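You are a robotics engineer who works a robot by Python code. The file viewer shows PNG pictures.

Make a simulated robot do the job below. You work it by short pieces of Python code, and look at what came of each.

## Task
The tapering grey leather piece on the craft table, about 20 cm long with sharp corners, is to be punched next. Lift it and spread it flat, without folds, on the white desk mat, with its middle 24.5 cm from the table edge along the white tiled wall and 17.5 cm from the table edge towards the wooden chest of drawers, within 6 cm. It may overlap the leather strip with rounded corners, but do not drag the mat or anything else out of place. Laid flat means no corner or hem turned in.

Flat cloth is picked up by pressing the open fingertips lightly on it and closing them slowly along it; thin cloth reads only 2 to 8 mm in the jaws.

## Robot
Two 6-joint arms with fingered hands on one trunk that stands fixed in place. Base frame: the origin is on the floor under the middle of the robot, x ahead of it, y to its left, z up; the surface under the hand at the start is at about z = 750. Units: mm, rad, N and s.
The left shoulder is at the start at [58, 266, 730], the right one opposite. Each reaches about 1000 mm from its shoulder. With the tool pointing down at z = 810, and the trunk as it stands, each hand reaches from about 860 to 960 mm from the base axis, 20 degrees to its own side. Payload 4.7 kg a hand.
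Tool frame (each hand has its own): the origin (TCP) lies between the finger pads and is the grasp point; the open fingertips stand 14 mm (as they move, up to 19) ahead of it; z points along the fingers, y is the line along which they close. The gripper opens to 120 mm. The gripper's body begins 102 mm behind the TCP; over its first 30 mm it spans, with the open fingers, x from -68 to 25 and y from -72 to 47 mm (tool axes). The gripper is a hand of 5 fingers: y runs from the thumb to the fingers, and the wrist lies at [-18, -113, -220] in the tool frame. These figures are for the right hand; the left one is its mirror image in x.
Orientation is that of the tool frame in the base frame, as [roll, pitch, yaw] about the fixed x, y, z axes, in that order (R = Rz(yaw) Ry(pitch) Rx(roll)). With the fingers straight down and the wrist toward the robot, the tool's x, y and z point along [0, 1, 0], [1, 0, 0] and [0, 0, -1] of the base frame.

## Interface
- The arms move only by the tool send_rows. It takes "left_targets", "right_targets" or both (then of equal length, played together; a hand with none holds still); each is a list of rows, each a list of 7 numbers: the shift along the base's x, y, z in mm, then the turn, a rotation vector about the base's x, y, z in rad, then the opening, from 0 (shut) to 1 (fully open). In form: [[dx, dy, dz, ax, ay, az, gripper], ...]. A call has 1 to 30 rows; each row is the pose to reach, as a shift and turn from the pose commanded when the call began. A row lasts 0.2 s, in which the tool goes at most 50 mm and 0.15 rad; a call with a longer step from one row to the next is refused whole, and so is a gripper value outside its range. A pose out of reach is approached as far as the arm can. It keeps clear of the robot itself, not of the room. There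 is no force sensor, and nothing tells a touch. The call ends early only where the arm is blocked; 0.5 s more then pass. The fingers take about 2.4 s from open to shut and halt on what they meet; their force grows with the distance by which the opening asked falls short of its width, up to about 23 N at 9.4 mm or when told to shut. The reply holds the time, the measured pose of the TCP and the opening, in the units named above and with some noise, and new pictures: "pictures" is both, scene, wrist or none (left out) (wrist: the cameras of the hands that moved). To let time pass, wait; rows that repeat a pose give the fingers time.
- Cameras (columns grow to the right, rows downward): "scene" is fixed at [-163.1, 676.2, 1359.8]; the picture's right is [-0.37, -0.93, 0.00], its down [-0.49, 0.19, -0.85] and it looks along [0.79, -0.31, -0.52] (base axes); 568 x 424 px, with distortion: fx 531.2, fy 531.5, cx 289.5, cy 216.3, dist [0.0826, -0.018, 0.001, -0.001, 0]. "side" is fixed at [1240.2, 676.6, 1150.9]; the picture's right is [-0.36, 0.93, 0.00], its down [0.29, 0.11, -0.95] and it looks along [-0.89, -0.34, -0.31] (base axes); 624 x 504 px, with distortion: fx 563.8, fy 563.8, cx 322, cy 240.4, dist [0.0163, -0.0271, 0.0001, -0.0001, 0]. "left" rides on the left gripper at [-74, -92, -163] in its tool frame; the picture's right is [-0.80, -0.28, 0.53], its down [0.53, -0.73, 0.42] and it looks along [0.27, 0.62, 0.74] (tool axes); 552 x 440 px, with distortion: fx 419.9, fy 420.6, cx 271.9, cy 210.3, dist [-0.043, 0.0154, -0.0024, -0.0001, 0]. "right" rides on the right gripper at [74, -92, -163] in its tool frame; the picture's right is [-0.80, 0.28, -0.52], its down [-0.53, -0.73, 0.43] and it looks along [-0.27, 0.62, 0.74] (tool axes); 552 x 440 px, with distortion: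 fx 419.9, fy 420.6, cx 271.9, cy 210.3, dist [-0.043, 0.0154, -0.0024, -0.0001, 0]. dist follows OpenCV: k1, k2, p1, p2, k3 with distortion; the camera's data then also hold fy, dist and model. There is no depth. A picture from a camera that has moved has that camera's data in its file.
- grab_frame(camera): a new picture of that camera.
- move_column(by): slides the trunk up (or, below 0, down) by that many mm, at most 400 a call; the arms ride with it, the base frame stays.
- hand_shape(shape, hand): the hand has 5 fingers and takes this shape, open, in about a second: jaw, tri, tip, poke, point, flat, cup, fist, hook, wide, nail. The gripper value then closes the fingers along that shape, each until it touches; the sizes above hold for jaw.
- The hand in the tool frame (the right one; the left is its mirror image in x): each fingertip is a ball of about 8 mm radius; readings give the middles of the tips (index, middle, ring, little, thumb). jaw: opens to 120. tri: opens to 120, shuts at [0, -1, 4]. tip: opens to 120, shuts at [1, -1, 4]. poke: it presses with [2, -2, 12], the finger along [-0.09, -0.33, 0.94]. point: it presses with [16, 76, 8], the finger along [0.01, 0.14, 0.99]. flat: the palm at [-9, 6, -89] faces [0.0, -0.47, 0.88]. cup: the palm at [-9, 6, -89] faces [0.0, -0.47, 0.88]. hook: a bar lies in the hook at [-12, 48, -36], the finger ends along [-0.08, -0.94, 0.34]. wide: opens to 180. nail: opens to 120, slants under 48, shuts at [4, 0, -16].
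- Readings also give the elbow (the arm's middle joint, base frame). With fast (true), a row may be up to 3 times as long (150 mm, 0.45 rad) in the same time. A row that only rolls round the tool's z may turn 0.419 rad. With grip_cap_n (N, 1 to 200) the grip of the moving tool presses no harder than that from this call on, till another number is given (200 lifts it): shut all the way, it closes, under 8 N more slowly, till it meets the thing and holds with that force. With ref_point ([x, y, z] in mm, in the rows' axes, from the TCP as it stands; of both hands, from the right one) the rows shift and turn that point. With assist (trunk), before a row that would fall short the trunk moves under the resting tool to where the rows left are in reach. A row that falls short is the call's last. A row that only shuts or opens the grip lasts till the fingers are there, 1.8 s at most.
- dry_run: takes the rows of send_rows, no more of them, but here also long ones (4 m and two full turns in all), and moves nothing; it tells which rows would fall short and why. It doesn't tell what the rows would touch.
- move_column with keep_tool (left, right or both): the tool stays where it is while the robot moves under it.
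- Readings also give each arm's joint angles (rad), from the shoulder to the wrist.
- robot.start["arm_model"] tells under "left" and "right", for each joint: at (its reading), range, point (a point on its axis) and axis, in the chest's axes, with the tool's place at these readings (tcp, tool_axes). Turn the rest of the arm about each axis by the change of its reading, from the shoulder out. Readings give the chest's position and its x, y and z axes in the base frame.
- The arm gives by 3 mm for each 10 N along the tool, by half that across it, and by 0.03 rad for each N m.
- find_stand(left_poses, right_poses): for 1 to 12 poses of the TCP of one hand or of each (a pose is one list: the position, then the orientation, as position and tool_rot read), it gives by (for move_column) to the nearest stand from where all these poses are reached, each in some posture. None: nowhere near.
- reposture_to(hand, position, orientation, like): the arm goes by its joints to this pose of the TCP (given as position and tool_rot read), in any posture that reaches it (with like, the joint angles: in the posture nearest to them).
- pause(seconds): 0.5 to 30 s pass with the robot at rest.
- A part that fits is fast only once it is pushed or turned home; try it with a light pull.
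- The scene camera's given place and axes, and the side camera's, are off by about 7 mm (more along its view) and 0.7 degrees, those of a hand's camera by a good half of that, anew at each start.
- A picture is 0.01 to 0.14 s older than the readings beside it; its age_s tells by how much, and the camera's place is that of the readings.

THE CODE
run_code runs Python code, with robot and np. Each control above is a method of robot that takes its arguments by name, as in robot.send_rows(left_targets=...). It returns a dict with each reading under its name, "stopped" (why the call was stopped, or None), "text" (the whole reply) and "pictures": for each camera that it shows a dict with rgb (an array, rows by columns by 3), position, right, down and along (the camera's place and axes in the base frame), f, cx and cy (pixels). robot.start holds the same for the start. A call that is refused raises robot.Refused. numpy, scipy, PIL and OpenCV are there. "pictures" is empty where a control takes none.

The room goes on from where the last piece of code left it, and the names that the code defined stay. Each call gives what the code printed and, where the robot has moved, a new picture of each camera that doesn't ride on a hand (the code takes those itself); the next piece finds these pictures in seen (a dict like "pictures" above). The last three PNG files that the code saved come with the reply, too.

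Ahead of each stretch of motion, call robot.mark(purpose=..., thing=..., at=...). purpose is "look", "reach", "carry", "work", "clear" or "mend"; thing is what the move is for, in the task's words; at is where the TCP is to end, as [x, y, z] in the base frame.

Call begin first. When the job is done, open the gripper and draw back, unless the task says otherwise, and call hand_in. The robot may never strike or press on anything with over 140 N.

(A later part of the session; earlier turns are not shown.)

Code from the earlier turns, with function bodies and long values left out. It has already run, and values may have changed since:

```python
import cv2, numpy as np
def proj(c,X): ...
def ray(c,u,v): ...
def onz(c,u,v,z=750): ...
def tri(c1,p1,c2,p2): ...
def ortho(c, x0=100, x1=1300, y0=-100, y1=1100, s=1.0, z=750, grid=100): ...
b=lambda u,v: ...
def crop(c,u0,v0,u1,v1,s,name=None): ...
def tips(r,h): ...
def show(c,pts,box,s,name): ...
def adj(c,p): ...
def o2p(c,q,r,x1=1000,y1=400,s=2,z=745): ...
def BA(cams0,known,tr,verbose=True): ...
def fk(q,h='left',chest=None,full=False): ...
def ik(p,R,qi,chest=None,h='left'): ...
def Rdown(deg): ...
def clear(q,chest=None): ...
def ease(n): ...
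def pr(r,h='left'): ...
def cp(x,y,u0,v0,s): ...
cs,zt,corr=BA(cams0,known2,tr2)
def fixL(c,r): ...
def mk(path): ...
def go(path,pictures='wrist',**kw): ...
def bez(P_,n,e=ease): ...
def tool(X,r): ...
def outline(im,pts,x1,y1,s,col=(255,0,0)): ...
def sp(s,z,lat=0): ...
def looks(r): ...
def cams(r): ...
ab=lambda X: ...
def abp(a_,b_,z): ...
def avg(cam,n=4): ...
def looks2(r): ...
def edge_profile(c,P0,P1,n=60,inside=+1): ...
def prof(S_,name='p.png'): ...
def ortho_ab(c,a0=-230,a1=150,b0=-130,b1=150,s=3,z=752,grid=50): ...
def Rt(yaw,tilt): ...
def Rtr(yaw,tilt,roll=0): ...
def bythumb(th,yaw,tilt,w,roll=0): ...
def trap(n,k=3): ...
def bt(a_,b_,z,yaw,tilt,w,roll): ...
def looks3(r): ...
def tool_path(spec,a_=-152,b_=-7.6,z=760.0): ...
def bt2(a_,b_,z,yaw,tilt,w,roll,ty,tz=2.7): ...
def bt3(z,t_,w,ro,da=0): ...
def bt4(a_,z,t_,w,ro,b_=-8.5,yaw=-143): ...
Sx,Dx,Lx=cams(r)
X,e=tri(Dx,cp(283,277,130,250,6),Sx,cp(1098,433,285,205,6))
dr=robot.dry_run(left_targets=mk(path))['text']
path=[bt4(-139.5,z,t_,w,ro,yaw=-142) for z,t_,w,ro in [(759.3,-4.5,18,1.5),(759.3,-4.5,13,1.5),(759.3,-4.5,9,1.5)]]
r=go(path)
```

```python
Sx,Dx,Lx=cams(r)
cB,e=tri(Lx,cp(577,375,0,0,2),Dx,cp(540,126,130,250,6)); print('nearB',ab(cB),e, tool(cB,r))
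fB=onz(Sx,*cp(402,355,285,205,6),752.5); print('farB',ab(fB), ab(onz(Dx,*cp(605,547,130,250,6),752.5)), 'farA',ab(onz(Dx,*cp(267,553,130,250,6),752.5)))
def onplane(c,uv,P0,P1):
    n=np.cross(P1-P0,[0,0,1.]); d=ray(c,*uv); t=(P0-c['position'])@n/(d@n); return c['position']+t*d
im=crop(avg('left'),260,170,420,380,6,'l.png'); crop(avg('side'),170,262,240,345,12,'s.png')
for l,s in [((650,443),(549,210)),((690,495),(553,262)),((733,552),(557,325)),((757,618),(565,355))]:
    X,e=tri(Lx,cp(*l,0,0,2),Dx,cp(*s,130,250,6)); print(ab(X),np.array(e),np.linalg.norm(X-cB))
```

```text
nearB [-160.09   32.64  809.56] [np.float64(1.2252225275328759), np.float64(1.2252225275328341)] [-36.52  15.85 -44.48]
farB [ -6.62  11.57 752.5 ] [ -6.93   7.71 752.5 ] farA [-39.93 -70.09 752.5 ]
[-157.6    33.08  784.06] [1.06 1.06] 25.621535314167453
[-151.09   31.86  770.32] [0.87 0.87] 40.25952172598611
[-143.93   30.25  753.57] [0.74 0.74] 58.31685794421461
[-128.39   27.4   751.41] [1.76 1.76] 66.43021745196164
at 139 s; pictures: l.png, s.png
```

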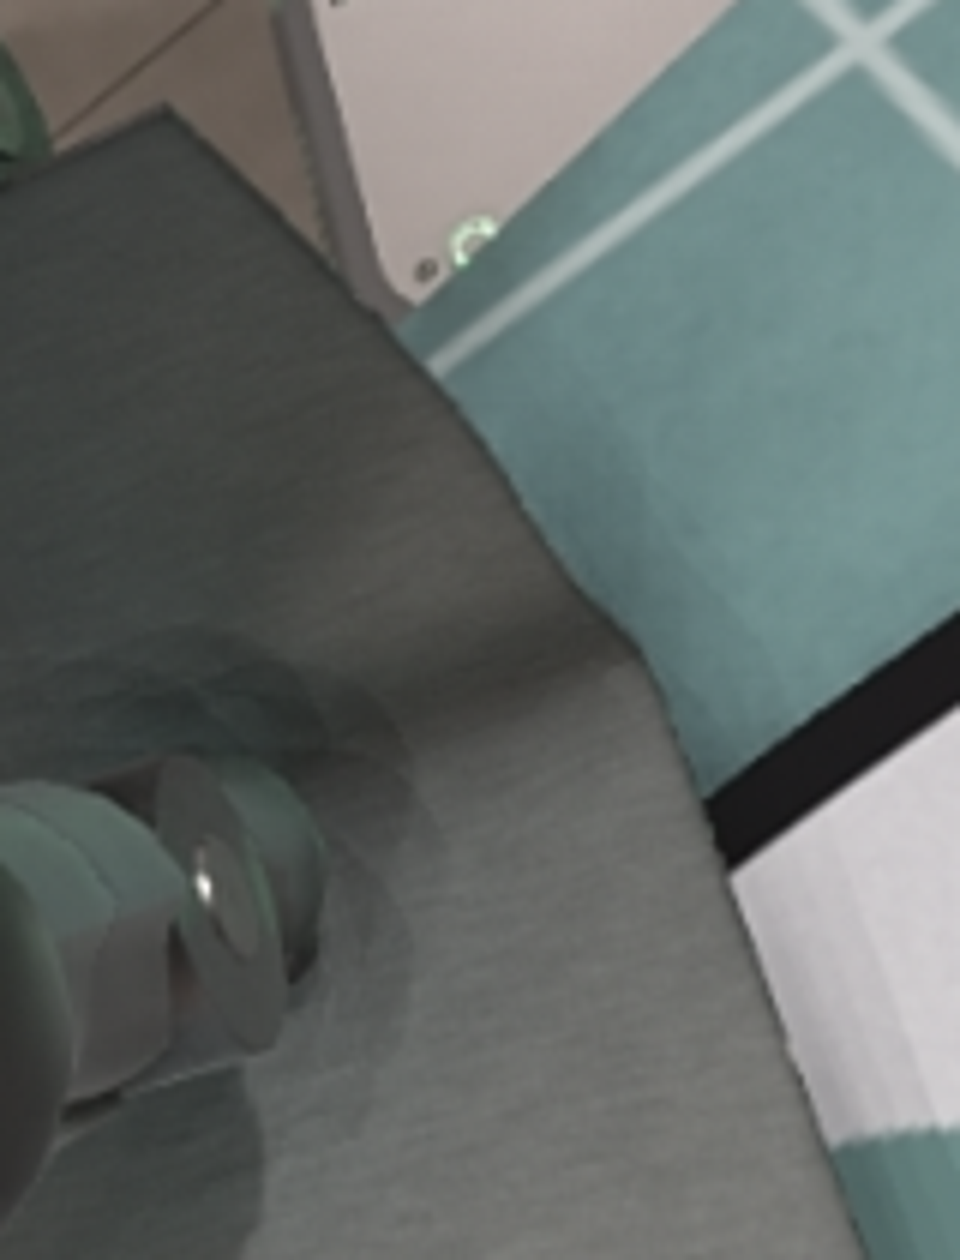

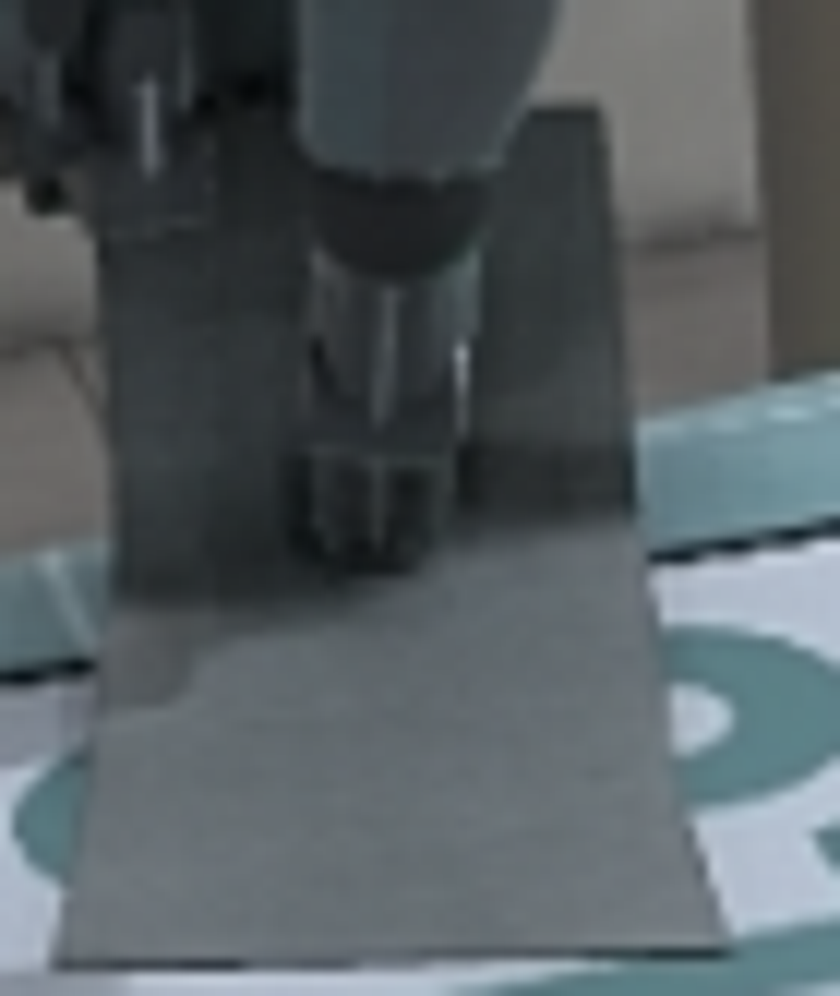

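```python
robot.mark(purpose='mend',thing='tapering grey leather piece (let its end down)',at=[float(v) for v in bt4(-128,782,0,62,2,b_=-10,yaw=-145)[0]])
path=[bt4(a_,z,t_,w,ro,b_=b_,yaw=-142) for a_,z,t_,w,ro,b_ in [(-141,759.6,-4,17,1.5,-8.5),(-144,759.8,-3.5,26,1.5,-8.5),(-146,760,-3,35,1.5,-8.5),(-146,760.5,-2,44,2,-8.5),(-146,762,-1,53,2,-8.5),(-145,768,0,60,2,-8.5),(-139,777,0,62,2,-9),(-131,782,0,62,2,-10)]]
dr=robot.dry_run(left_targets=mk(path))['text']; print(dr)
if dr.startswith('every row'):
    r=go(path); print([ab(t) for t in tips(r,'left')[[0,1,4]]]); looks3(r)
```

```text
left hand would fall short: row 3, 4, 5, 6, 7, 8 (row 3: joint 5 at its end (1 is at the shoulder); short by 6.0 mm and 0.0 rad; the last pose is in reach with the trunk moved by 50.0 mm; with assist the robot looks for a place from which the rows are in reach)
left fingertips at the last pose, as now bent (base frame): [[459.0, 150.0, 780.0], [471.0, 135.0, 782.0], [495.0, 133.0, 859.0], [505.0, 123.0, 866.0], [478.0, 154.0, 784.0]]
at 139 s; pictures: scene, side
```

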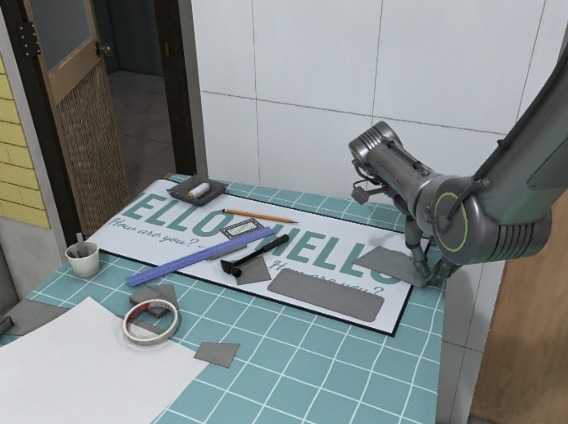

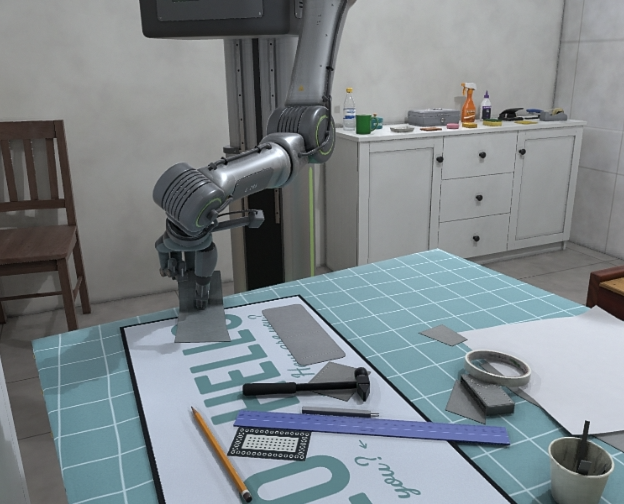

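```python
path=[bt4(a_,z,t_,w,ro,b_=b_,yaw=yw) for a_,z,t_,w,ro,b_,yw in [(-139.5,759.8,-4,9,1.5,-8.5,-139),(-139.5,759.8,-3.5,9,2,-8.5,-134),(-141,759.7,-3.5,17,2,-8.5,-131),(-144,759.8,-3,26,2,-8.5,-131),(-146,760,-2.5,35,2,-8.5,-131),(-146,760.5,-2,44,2.5,-8.5,-131),(-146,762,-1,53,3,-8.5,-131),(-145,768,0,60,3,-8.5,-131),(-139,777,0,62,3,-9,-131),(-131,782,0,62,3,-9,-131)]]
dr=robot.dry_run(left_targets=mk(path))['text']; print(dr)
if dr.startswith('every row'):
    r=go(path); print([ab(t) for t in tips(r,'left')[[0,1,4]]]); looks3(r)
```

```text
every row is in reach
left fingertips at the last pose, as now bent (base frame): [[463.0, 143.0, 780.0], [478.0, 130.0, 782.0], [501.0, 133.0, 859.0], [513.0, 126.0, 867.0], [482.0, 150.0, 784.0]]
t 141.3 stop None cmd [477.65 142.91 785.79] err [-0.15 -0.01  0.41] rot err [-1.28 -2.38  2.62] w 60.7 
   tips [[-10.4, 38.9, 4.4], [10.4, 39.8, 4.6], [28.4, -7.8, -65.6], [43.2, -10.0, -74.1], [0.5, -40.9, 2.0]]
[array([-210.86,   -4.21,  781.21]), array([-210.25,  -25.  ,  782.16]), array([-130.49,   -9.16,  784.25])]
at 141 s; pictures: scene, side, c.png, s.png, l.png
```

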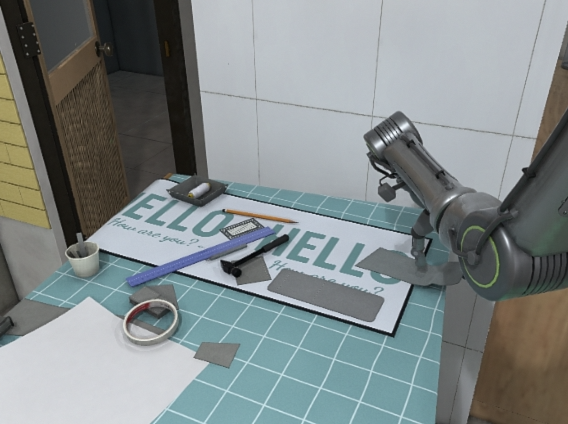

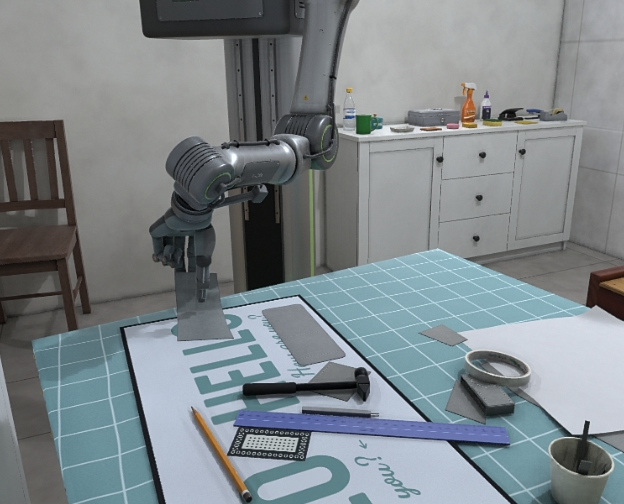

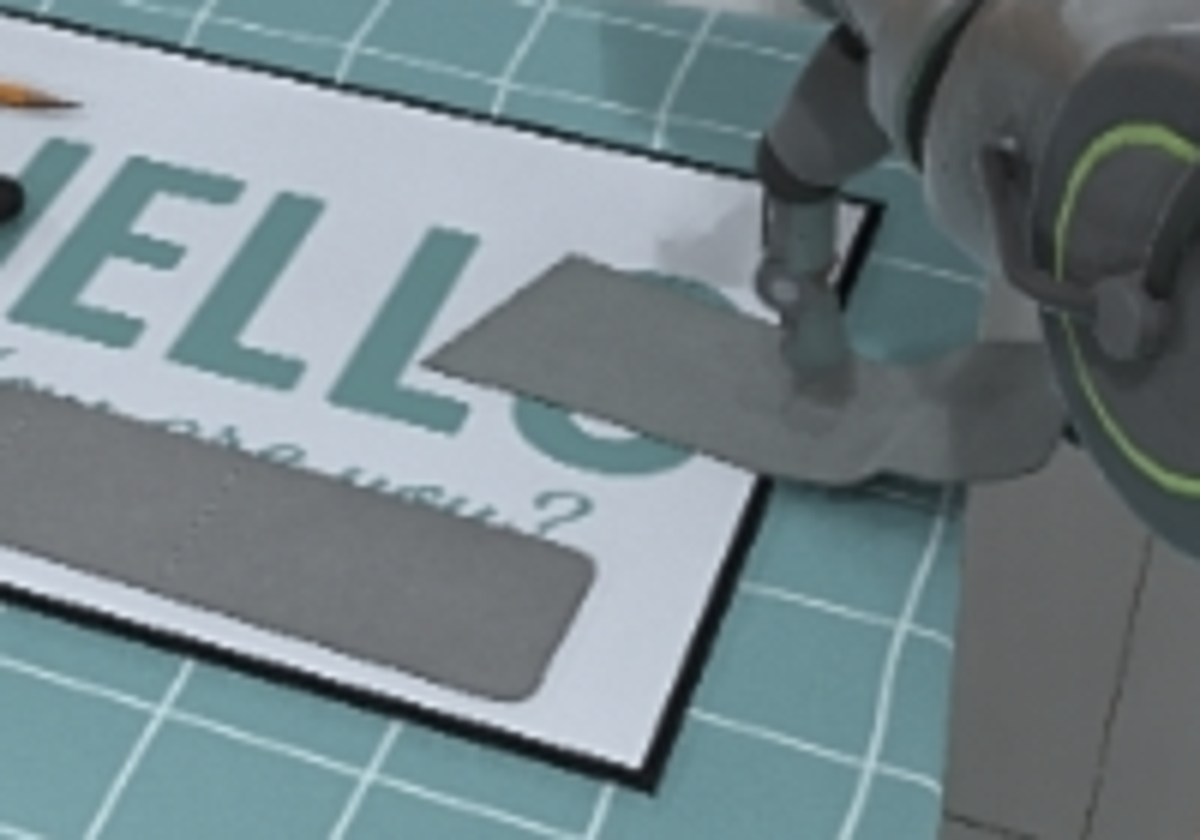

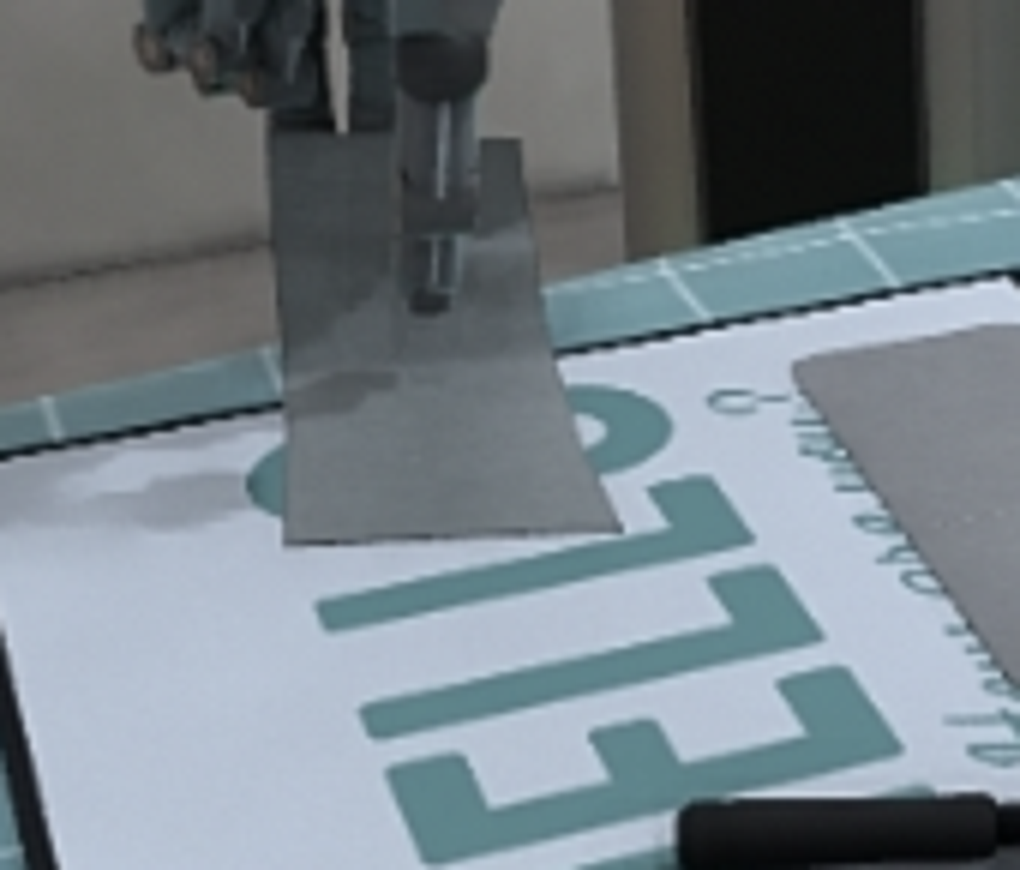

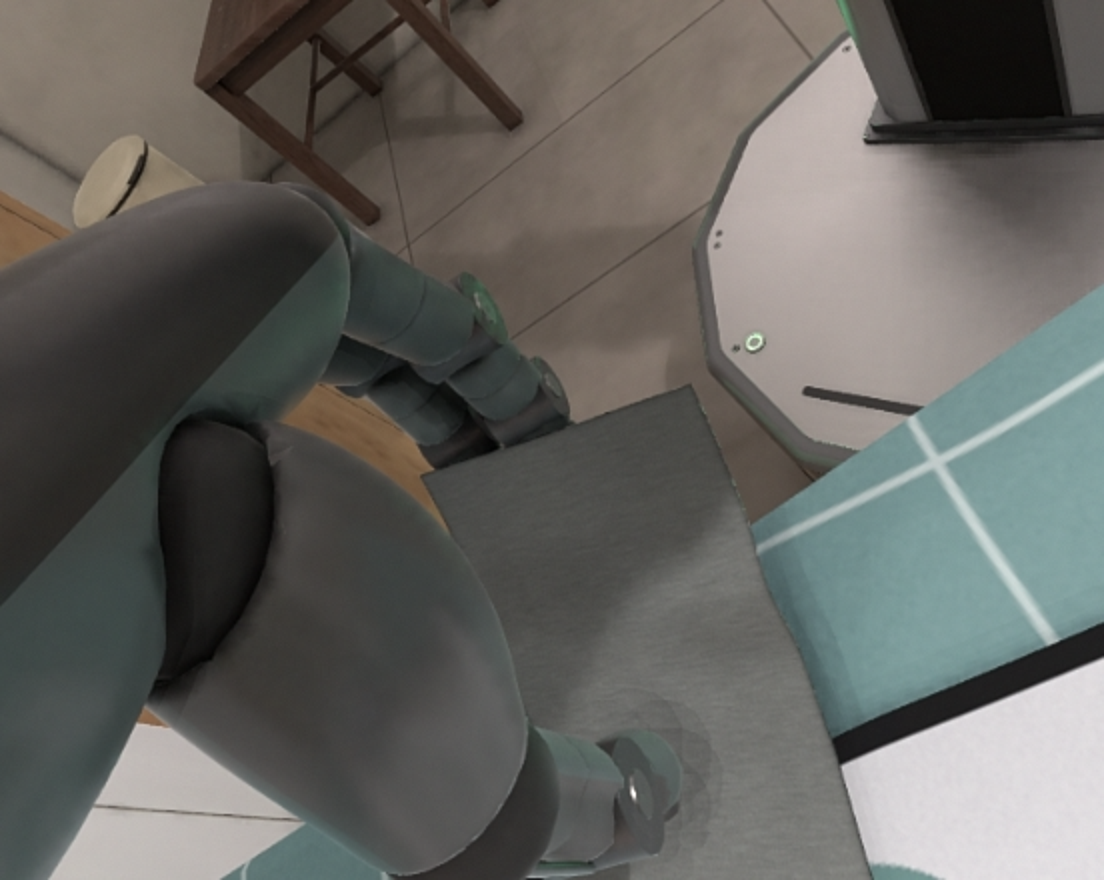

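```python
path=[bt4(a_,z,0,w,3,b_=-9,yaw=-131) for a_,z,w in [(-131,781,68),(-132,780,76),(-133,779,83),(-133,779,86)]]
dr=robot.dry_run(left_targets=mk(path))['text']; print(dr)
if dr.startswith('every row'):
    r=go(path); print([ab(t) for t in tips(r,'left')[[0,1,4]]]); looks3(r)
```

```text
every row is in reach
left fingertips at the last pose, as now bent (base frame): [[436.0, 111.0, 777.0], [450.0, 97.0, 778.0], [493.0, 123.0, 850.0], [504.0, 116.0, 859.0], [495.0, 164.0, 780.0]]
t 142.6 stop None cmd [468.37 132.44 782.79] err [-0.77  0.56 -1.89] rot err [-1.28 -2.38  2.62] w 83.1 
   tips [[-10.0, 50.7, 5.8], [10.1, 51.3, 4.7], [28.4, -7.8, -65.6], [43.2, -10.0, -74.1], [-0.6, -51.8, 3.7]]
[array([-236.59,   -5.54,  774.53]), array([-235.75,  -25.54,  776.73]), array([-133.69,   -7.37,  777.2 ])]
at 143 s; pictures: scene, side, c.png, s.png, l.png
```

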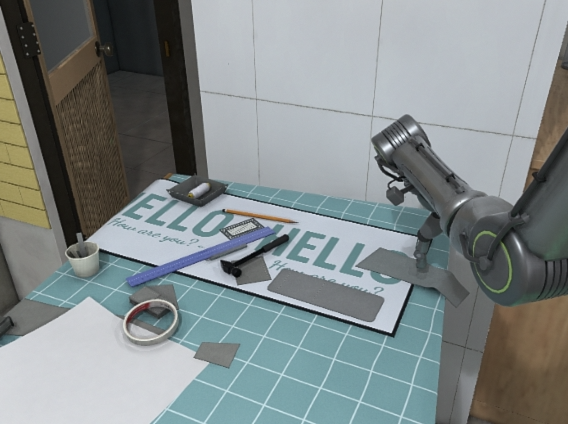

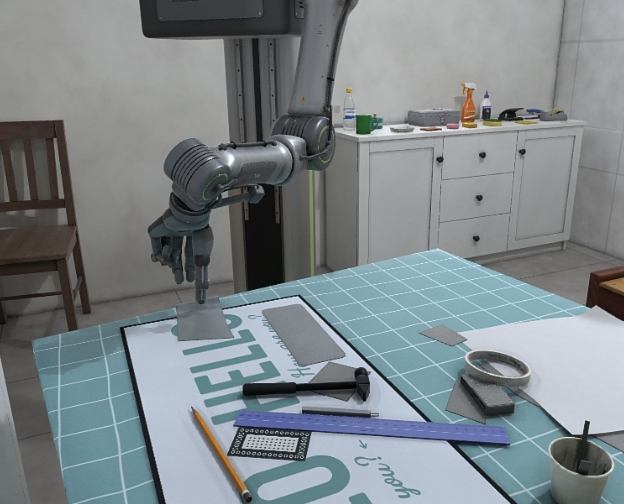

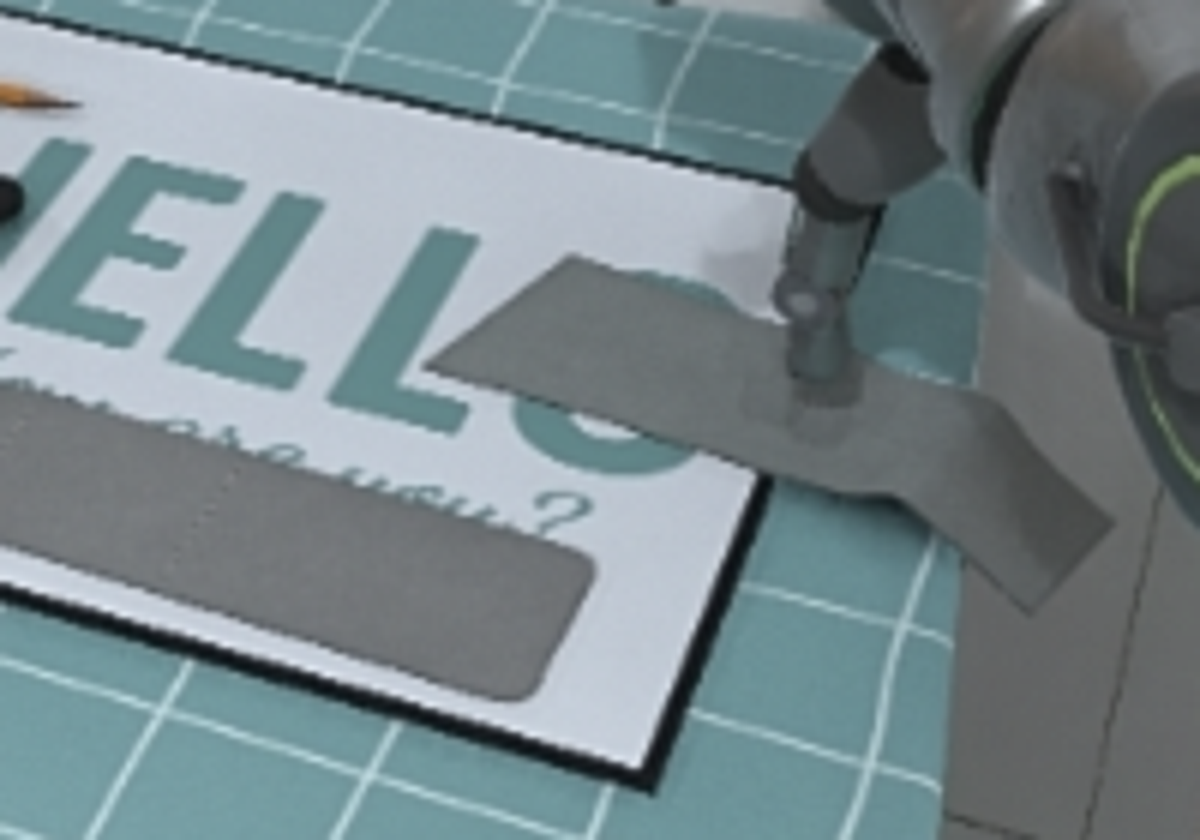

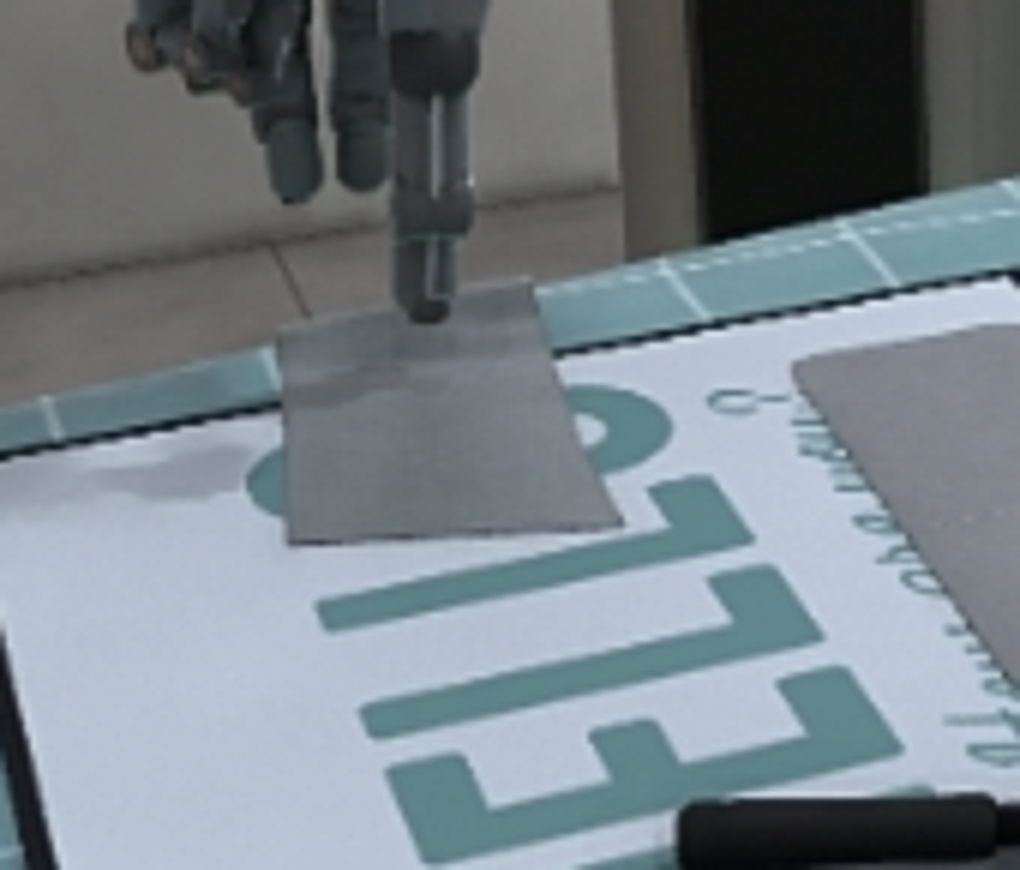

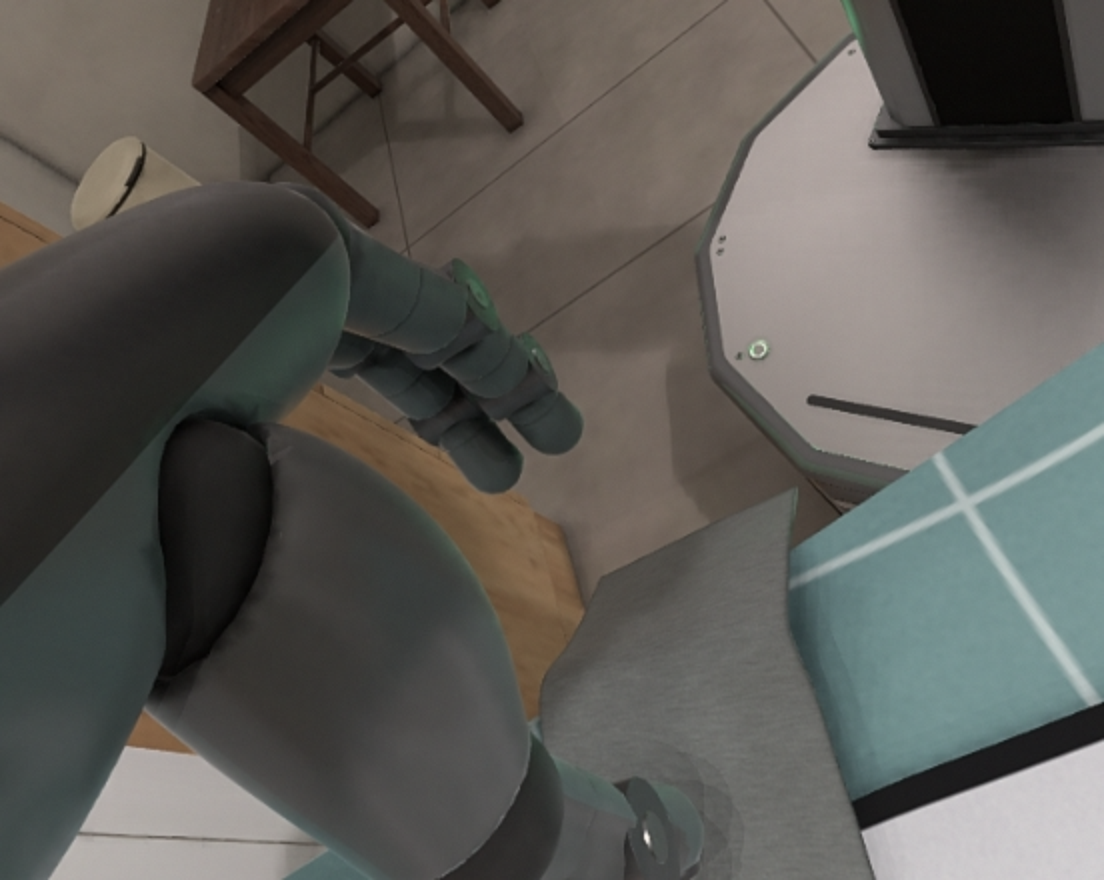

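```python
Sx,Dx,Lx=cams(r); Sx=adj(avg('scene'),corr['S'])
out={}
for n,l,s in [('nearB',(797,487),(1030,615)),('nearA',(602,576),(1117,521)),('crestB',(790,630),(893,495)),('crestA',(541,690),(985,394))]:
    X,e=tri(Lx,cp(*l,0,0,2),Sx,cp(*s,285,205,6)); out[n]=X; print(n,ab(X),np.array(e))
fB=onz(Sx,*cp(421,369,285,205,6),752.5); fA=onz(Sx,*cp(572,254,285,205,6),752.5); print(ab(fB),ab(fA))
nB=out['nearB'].copy(); nB[2]=752.5; nA=out['nearA'].copy(); nA[2]=752.5
def edge_profile(c,P0,P1):
    P0=np.array(P0);P1=np.array(P1); u=(P1-P0); Lg=np.linalg.norm(u); u/=Lg
    ss=np.arange(-10,Lg+10,.25); zs=np.arange(780,720,-.25)
    Sg,Z=np.meshgrid(ss,zs); X=P0+Sg[...,None]*u; X[...,2]=Z
    uv=proj(c,X).astype(np.float32); im=cv2.remap(c['rgb'],uv[...,0],uv[...,1],cv2.INTER_CUBIC).copy()
    for z in (742.5,747.5,752.5,757.5,762.5,767.5):
        y=int((780-z)*4); im[y,::6]=(255,255,0) if z!=752.5 else (255,0,0)
    return im
prof(Sx)
```

```text
nearB [-206.95   38.38  737.06] [0.63 0.63]
nearA [-221.32  -31.97  722.83] [2. 2.]
crestB [-164.38   27.81  759.74] [1.83 1.83]
crestA [-179.4   -40.36  755.14] [1.79 1.79]
[-14.48  16.29 752.5 ] [-40.24 -65.46 752.5 ]
at 143 s; pictures: p.png
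```

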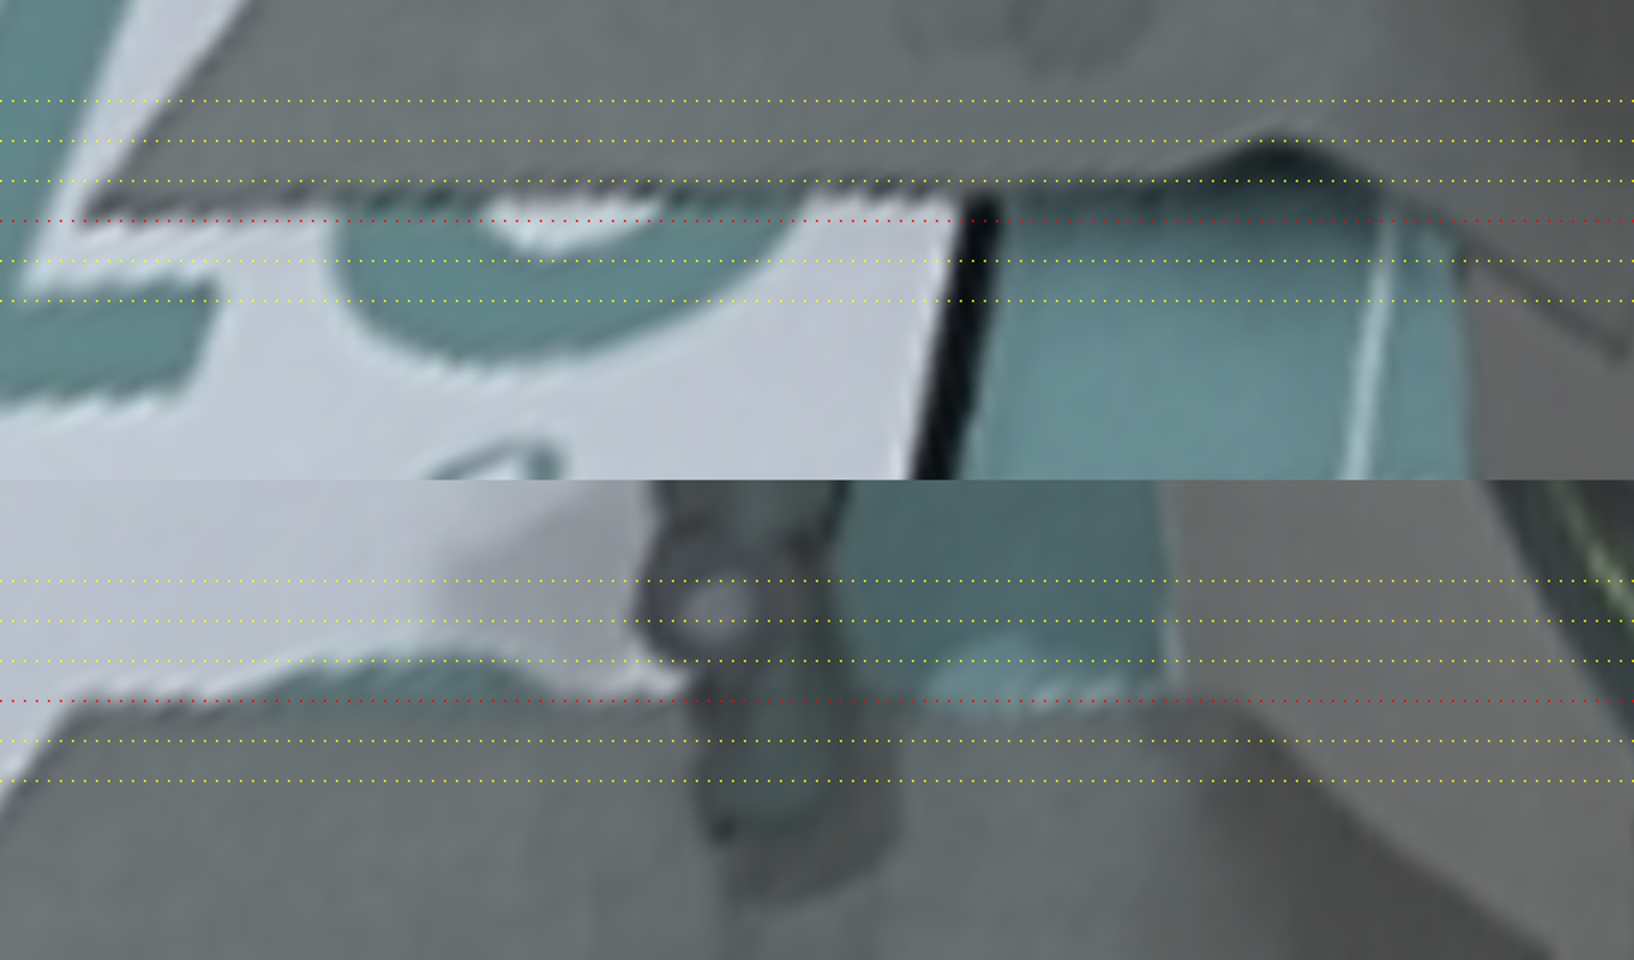

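```python
robot.mark(purpose='carry',thing='tapering grey leather piece (slide it back to its place)',at=[float(v) for v in bt(37,0,760.6,-130,-2,17,2)[0]])
def bt5(a_,b_,z,yaw,t_,w,ro): return bt(a_,b_,z,yaw,t_,w,ro)
fs=trap(8,2)
path=[bt5(-133+45*f,-9-7*f,780-4*f**2,-131-6*f,-2*f,max(17,86-69*(i+1)/7.5),3-f) for i,f in enumerate(fs)]
path+=[bt5(-88,-16,z,-137,-2,17,2) for z in (769,763.5,760.7)]
def back(a_): f=(a_+88)/125; return bt5(a_,-16+16*f,760.7,-137+7.5*f,-2,17,2)
path+=[back(a_) for a_ in (-85,-77,-67,-57,-48,-42,-39)]
dr=robot.dry_run(left_targets=mk(path))['text']; print(dr)
print(robot.dry_run(left_targets=mk([path[8],back(0),back(37)]))['text'])
if dr.startswith('every row'):
    r=go(path); print([ab(t) for t in tips(r,'left')[[0,1,4]]]); looks3(r)
```

```text
every row is in reach
left fingertips at the last pose, as now bent (base frame): [[516.0, 198.0, 761.0], [530.0, 184.0, 761.0], [585.0, 217.0, 831.0], [596.0, 209.0, 839.0], [595.0, 265.0, 759.0]]
every row is in reach
left fingertips at the last pose, as now bent (base frame): [[566.0, 254.0, 761.0], [582.0, 241.0, 761.0], [633.0, 278.0, 831.0], [645.0, 271.0, 839.0], [639.0, 327.0, 759.0]]
t 147.1 stop None cmd [558.34 226.03 764.27] err [ 2.36 -2.13  3.03] rot err [-3.36 -1.08 -4.29] w 16.5 
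   tips [[-9.9, 15.7, 4.0], [10.1, 16.5, 3.9], [28.0, -9.9, -65.8], [42.4, -10.2, -73.5], [0.6, -17.2, 4.1]]
[array([-71.19,  -3.51, 763.5 ]), array([-71.72, -23.5 , 764.39]), array([-38.18, -13.62, 762.6 ])]
at 147 s; pictures: scene, side, c.png, s.png, l.png
```

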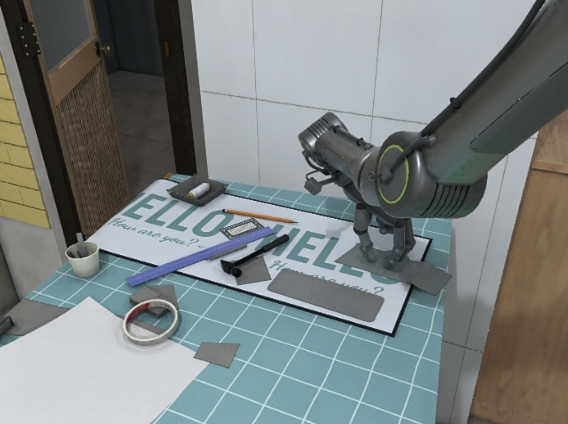

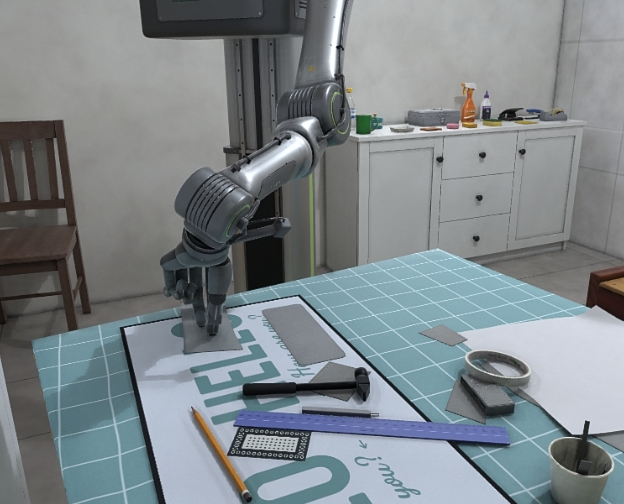

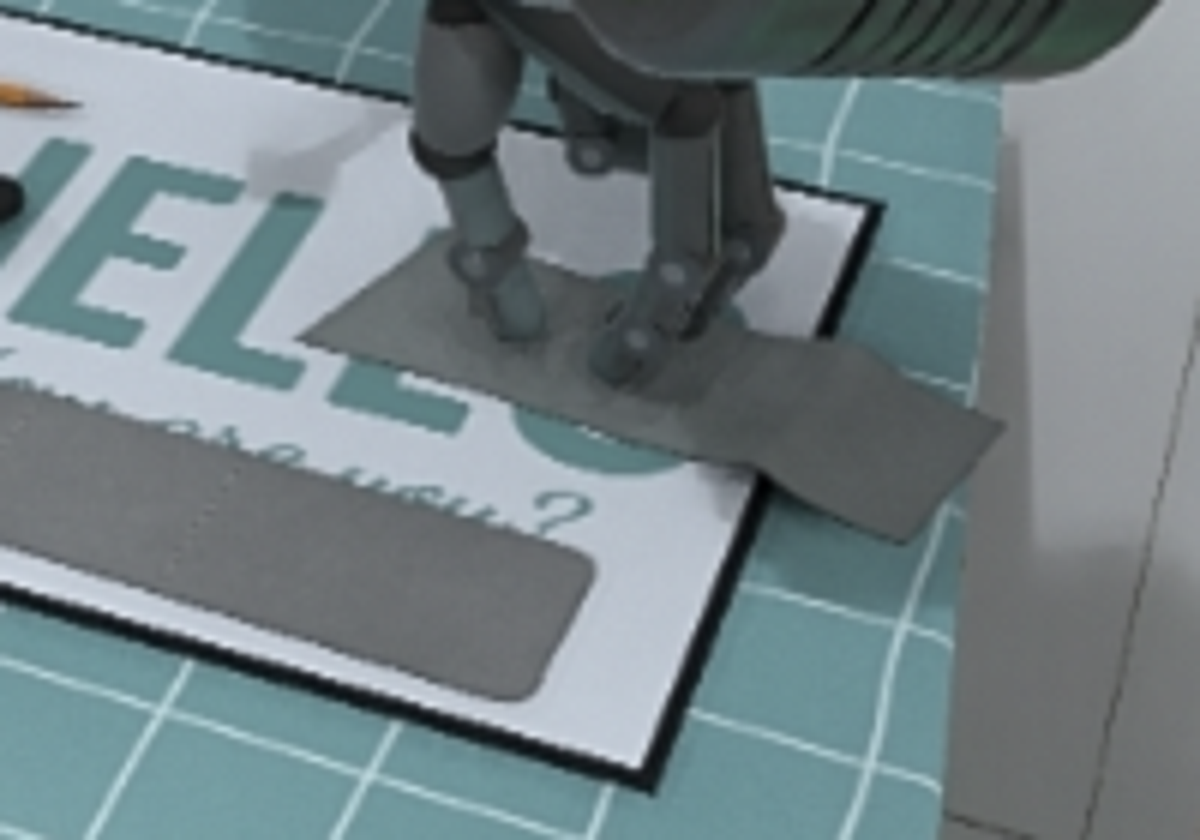

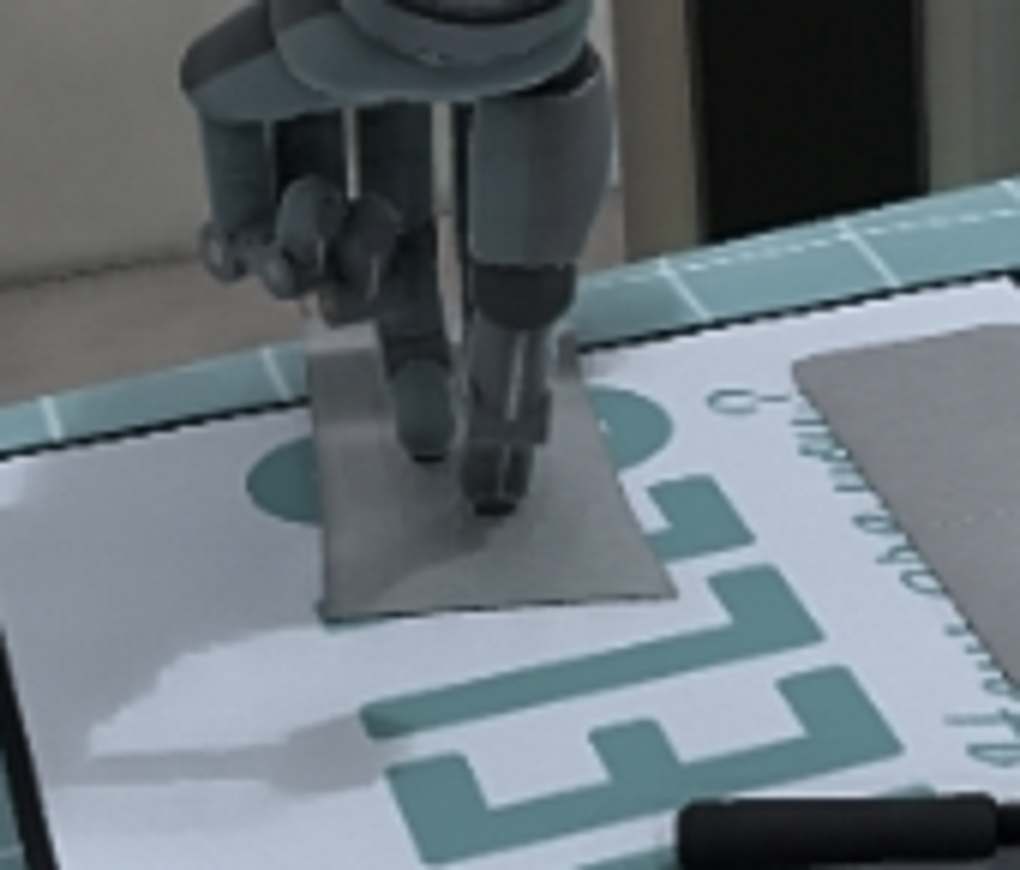

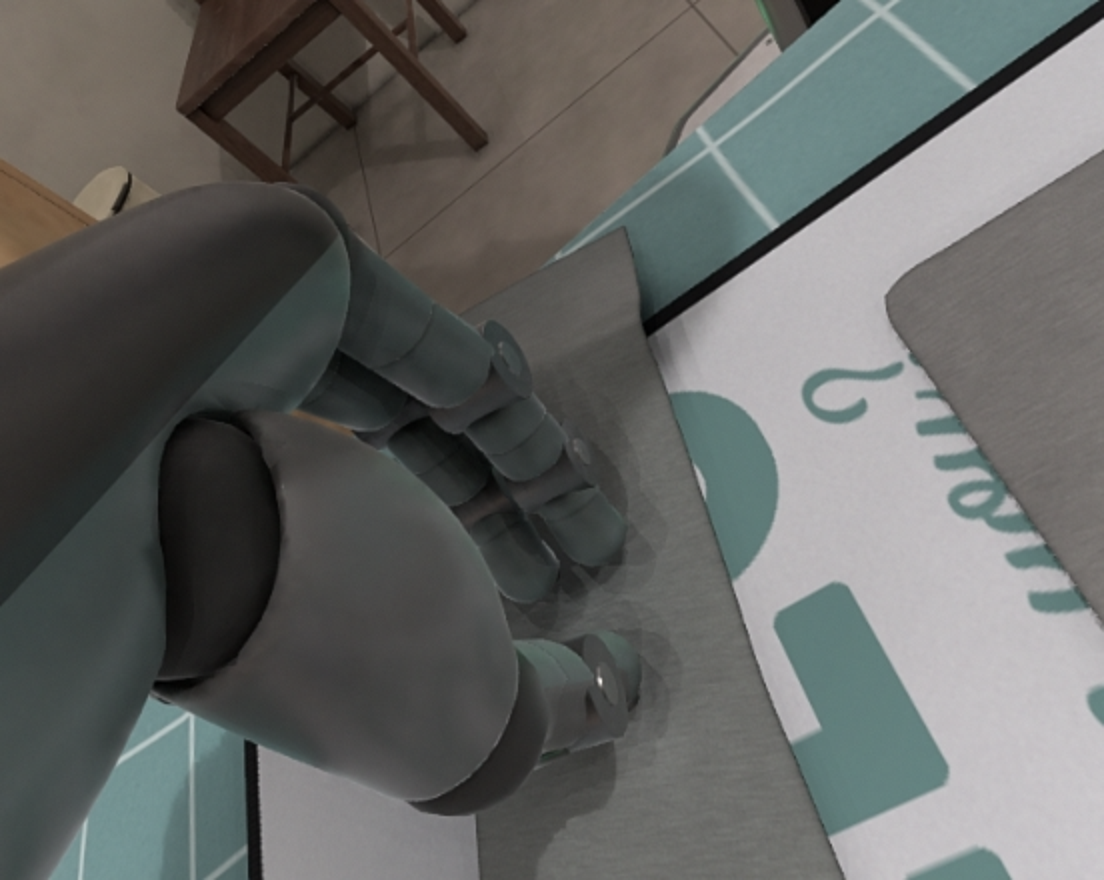

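```python
rr=robot.grab_frame(camera='left')
print({k:v for k,v in rr.items() if k not in('pictures','text')})
crop(avg('scene',2),285,205,485,345,6,'c.png'); crop(avg('side',2),130,250,300,395,6,'s.png'); crop(rr['pictures']['left'],0,0,552,440,2,'l.png')
```

```text
{'stopped': None, 'taken': ''}
at 147 s; pictures: c.png, s.png, l.png
```

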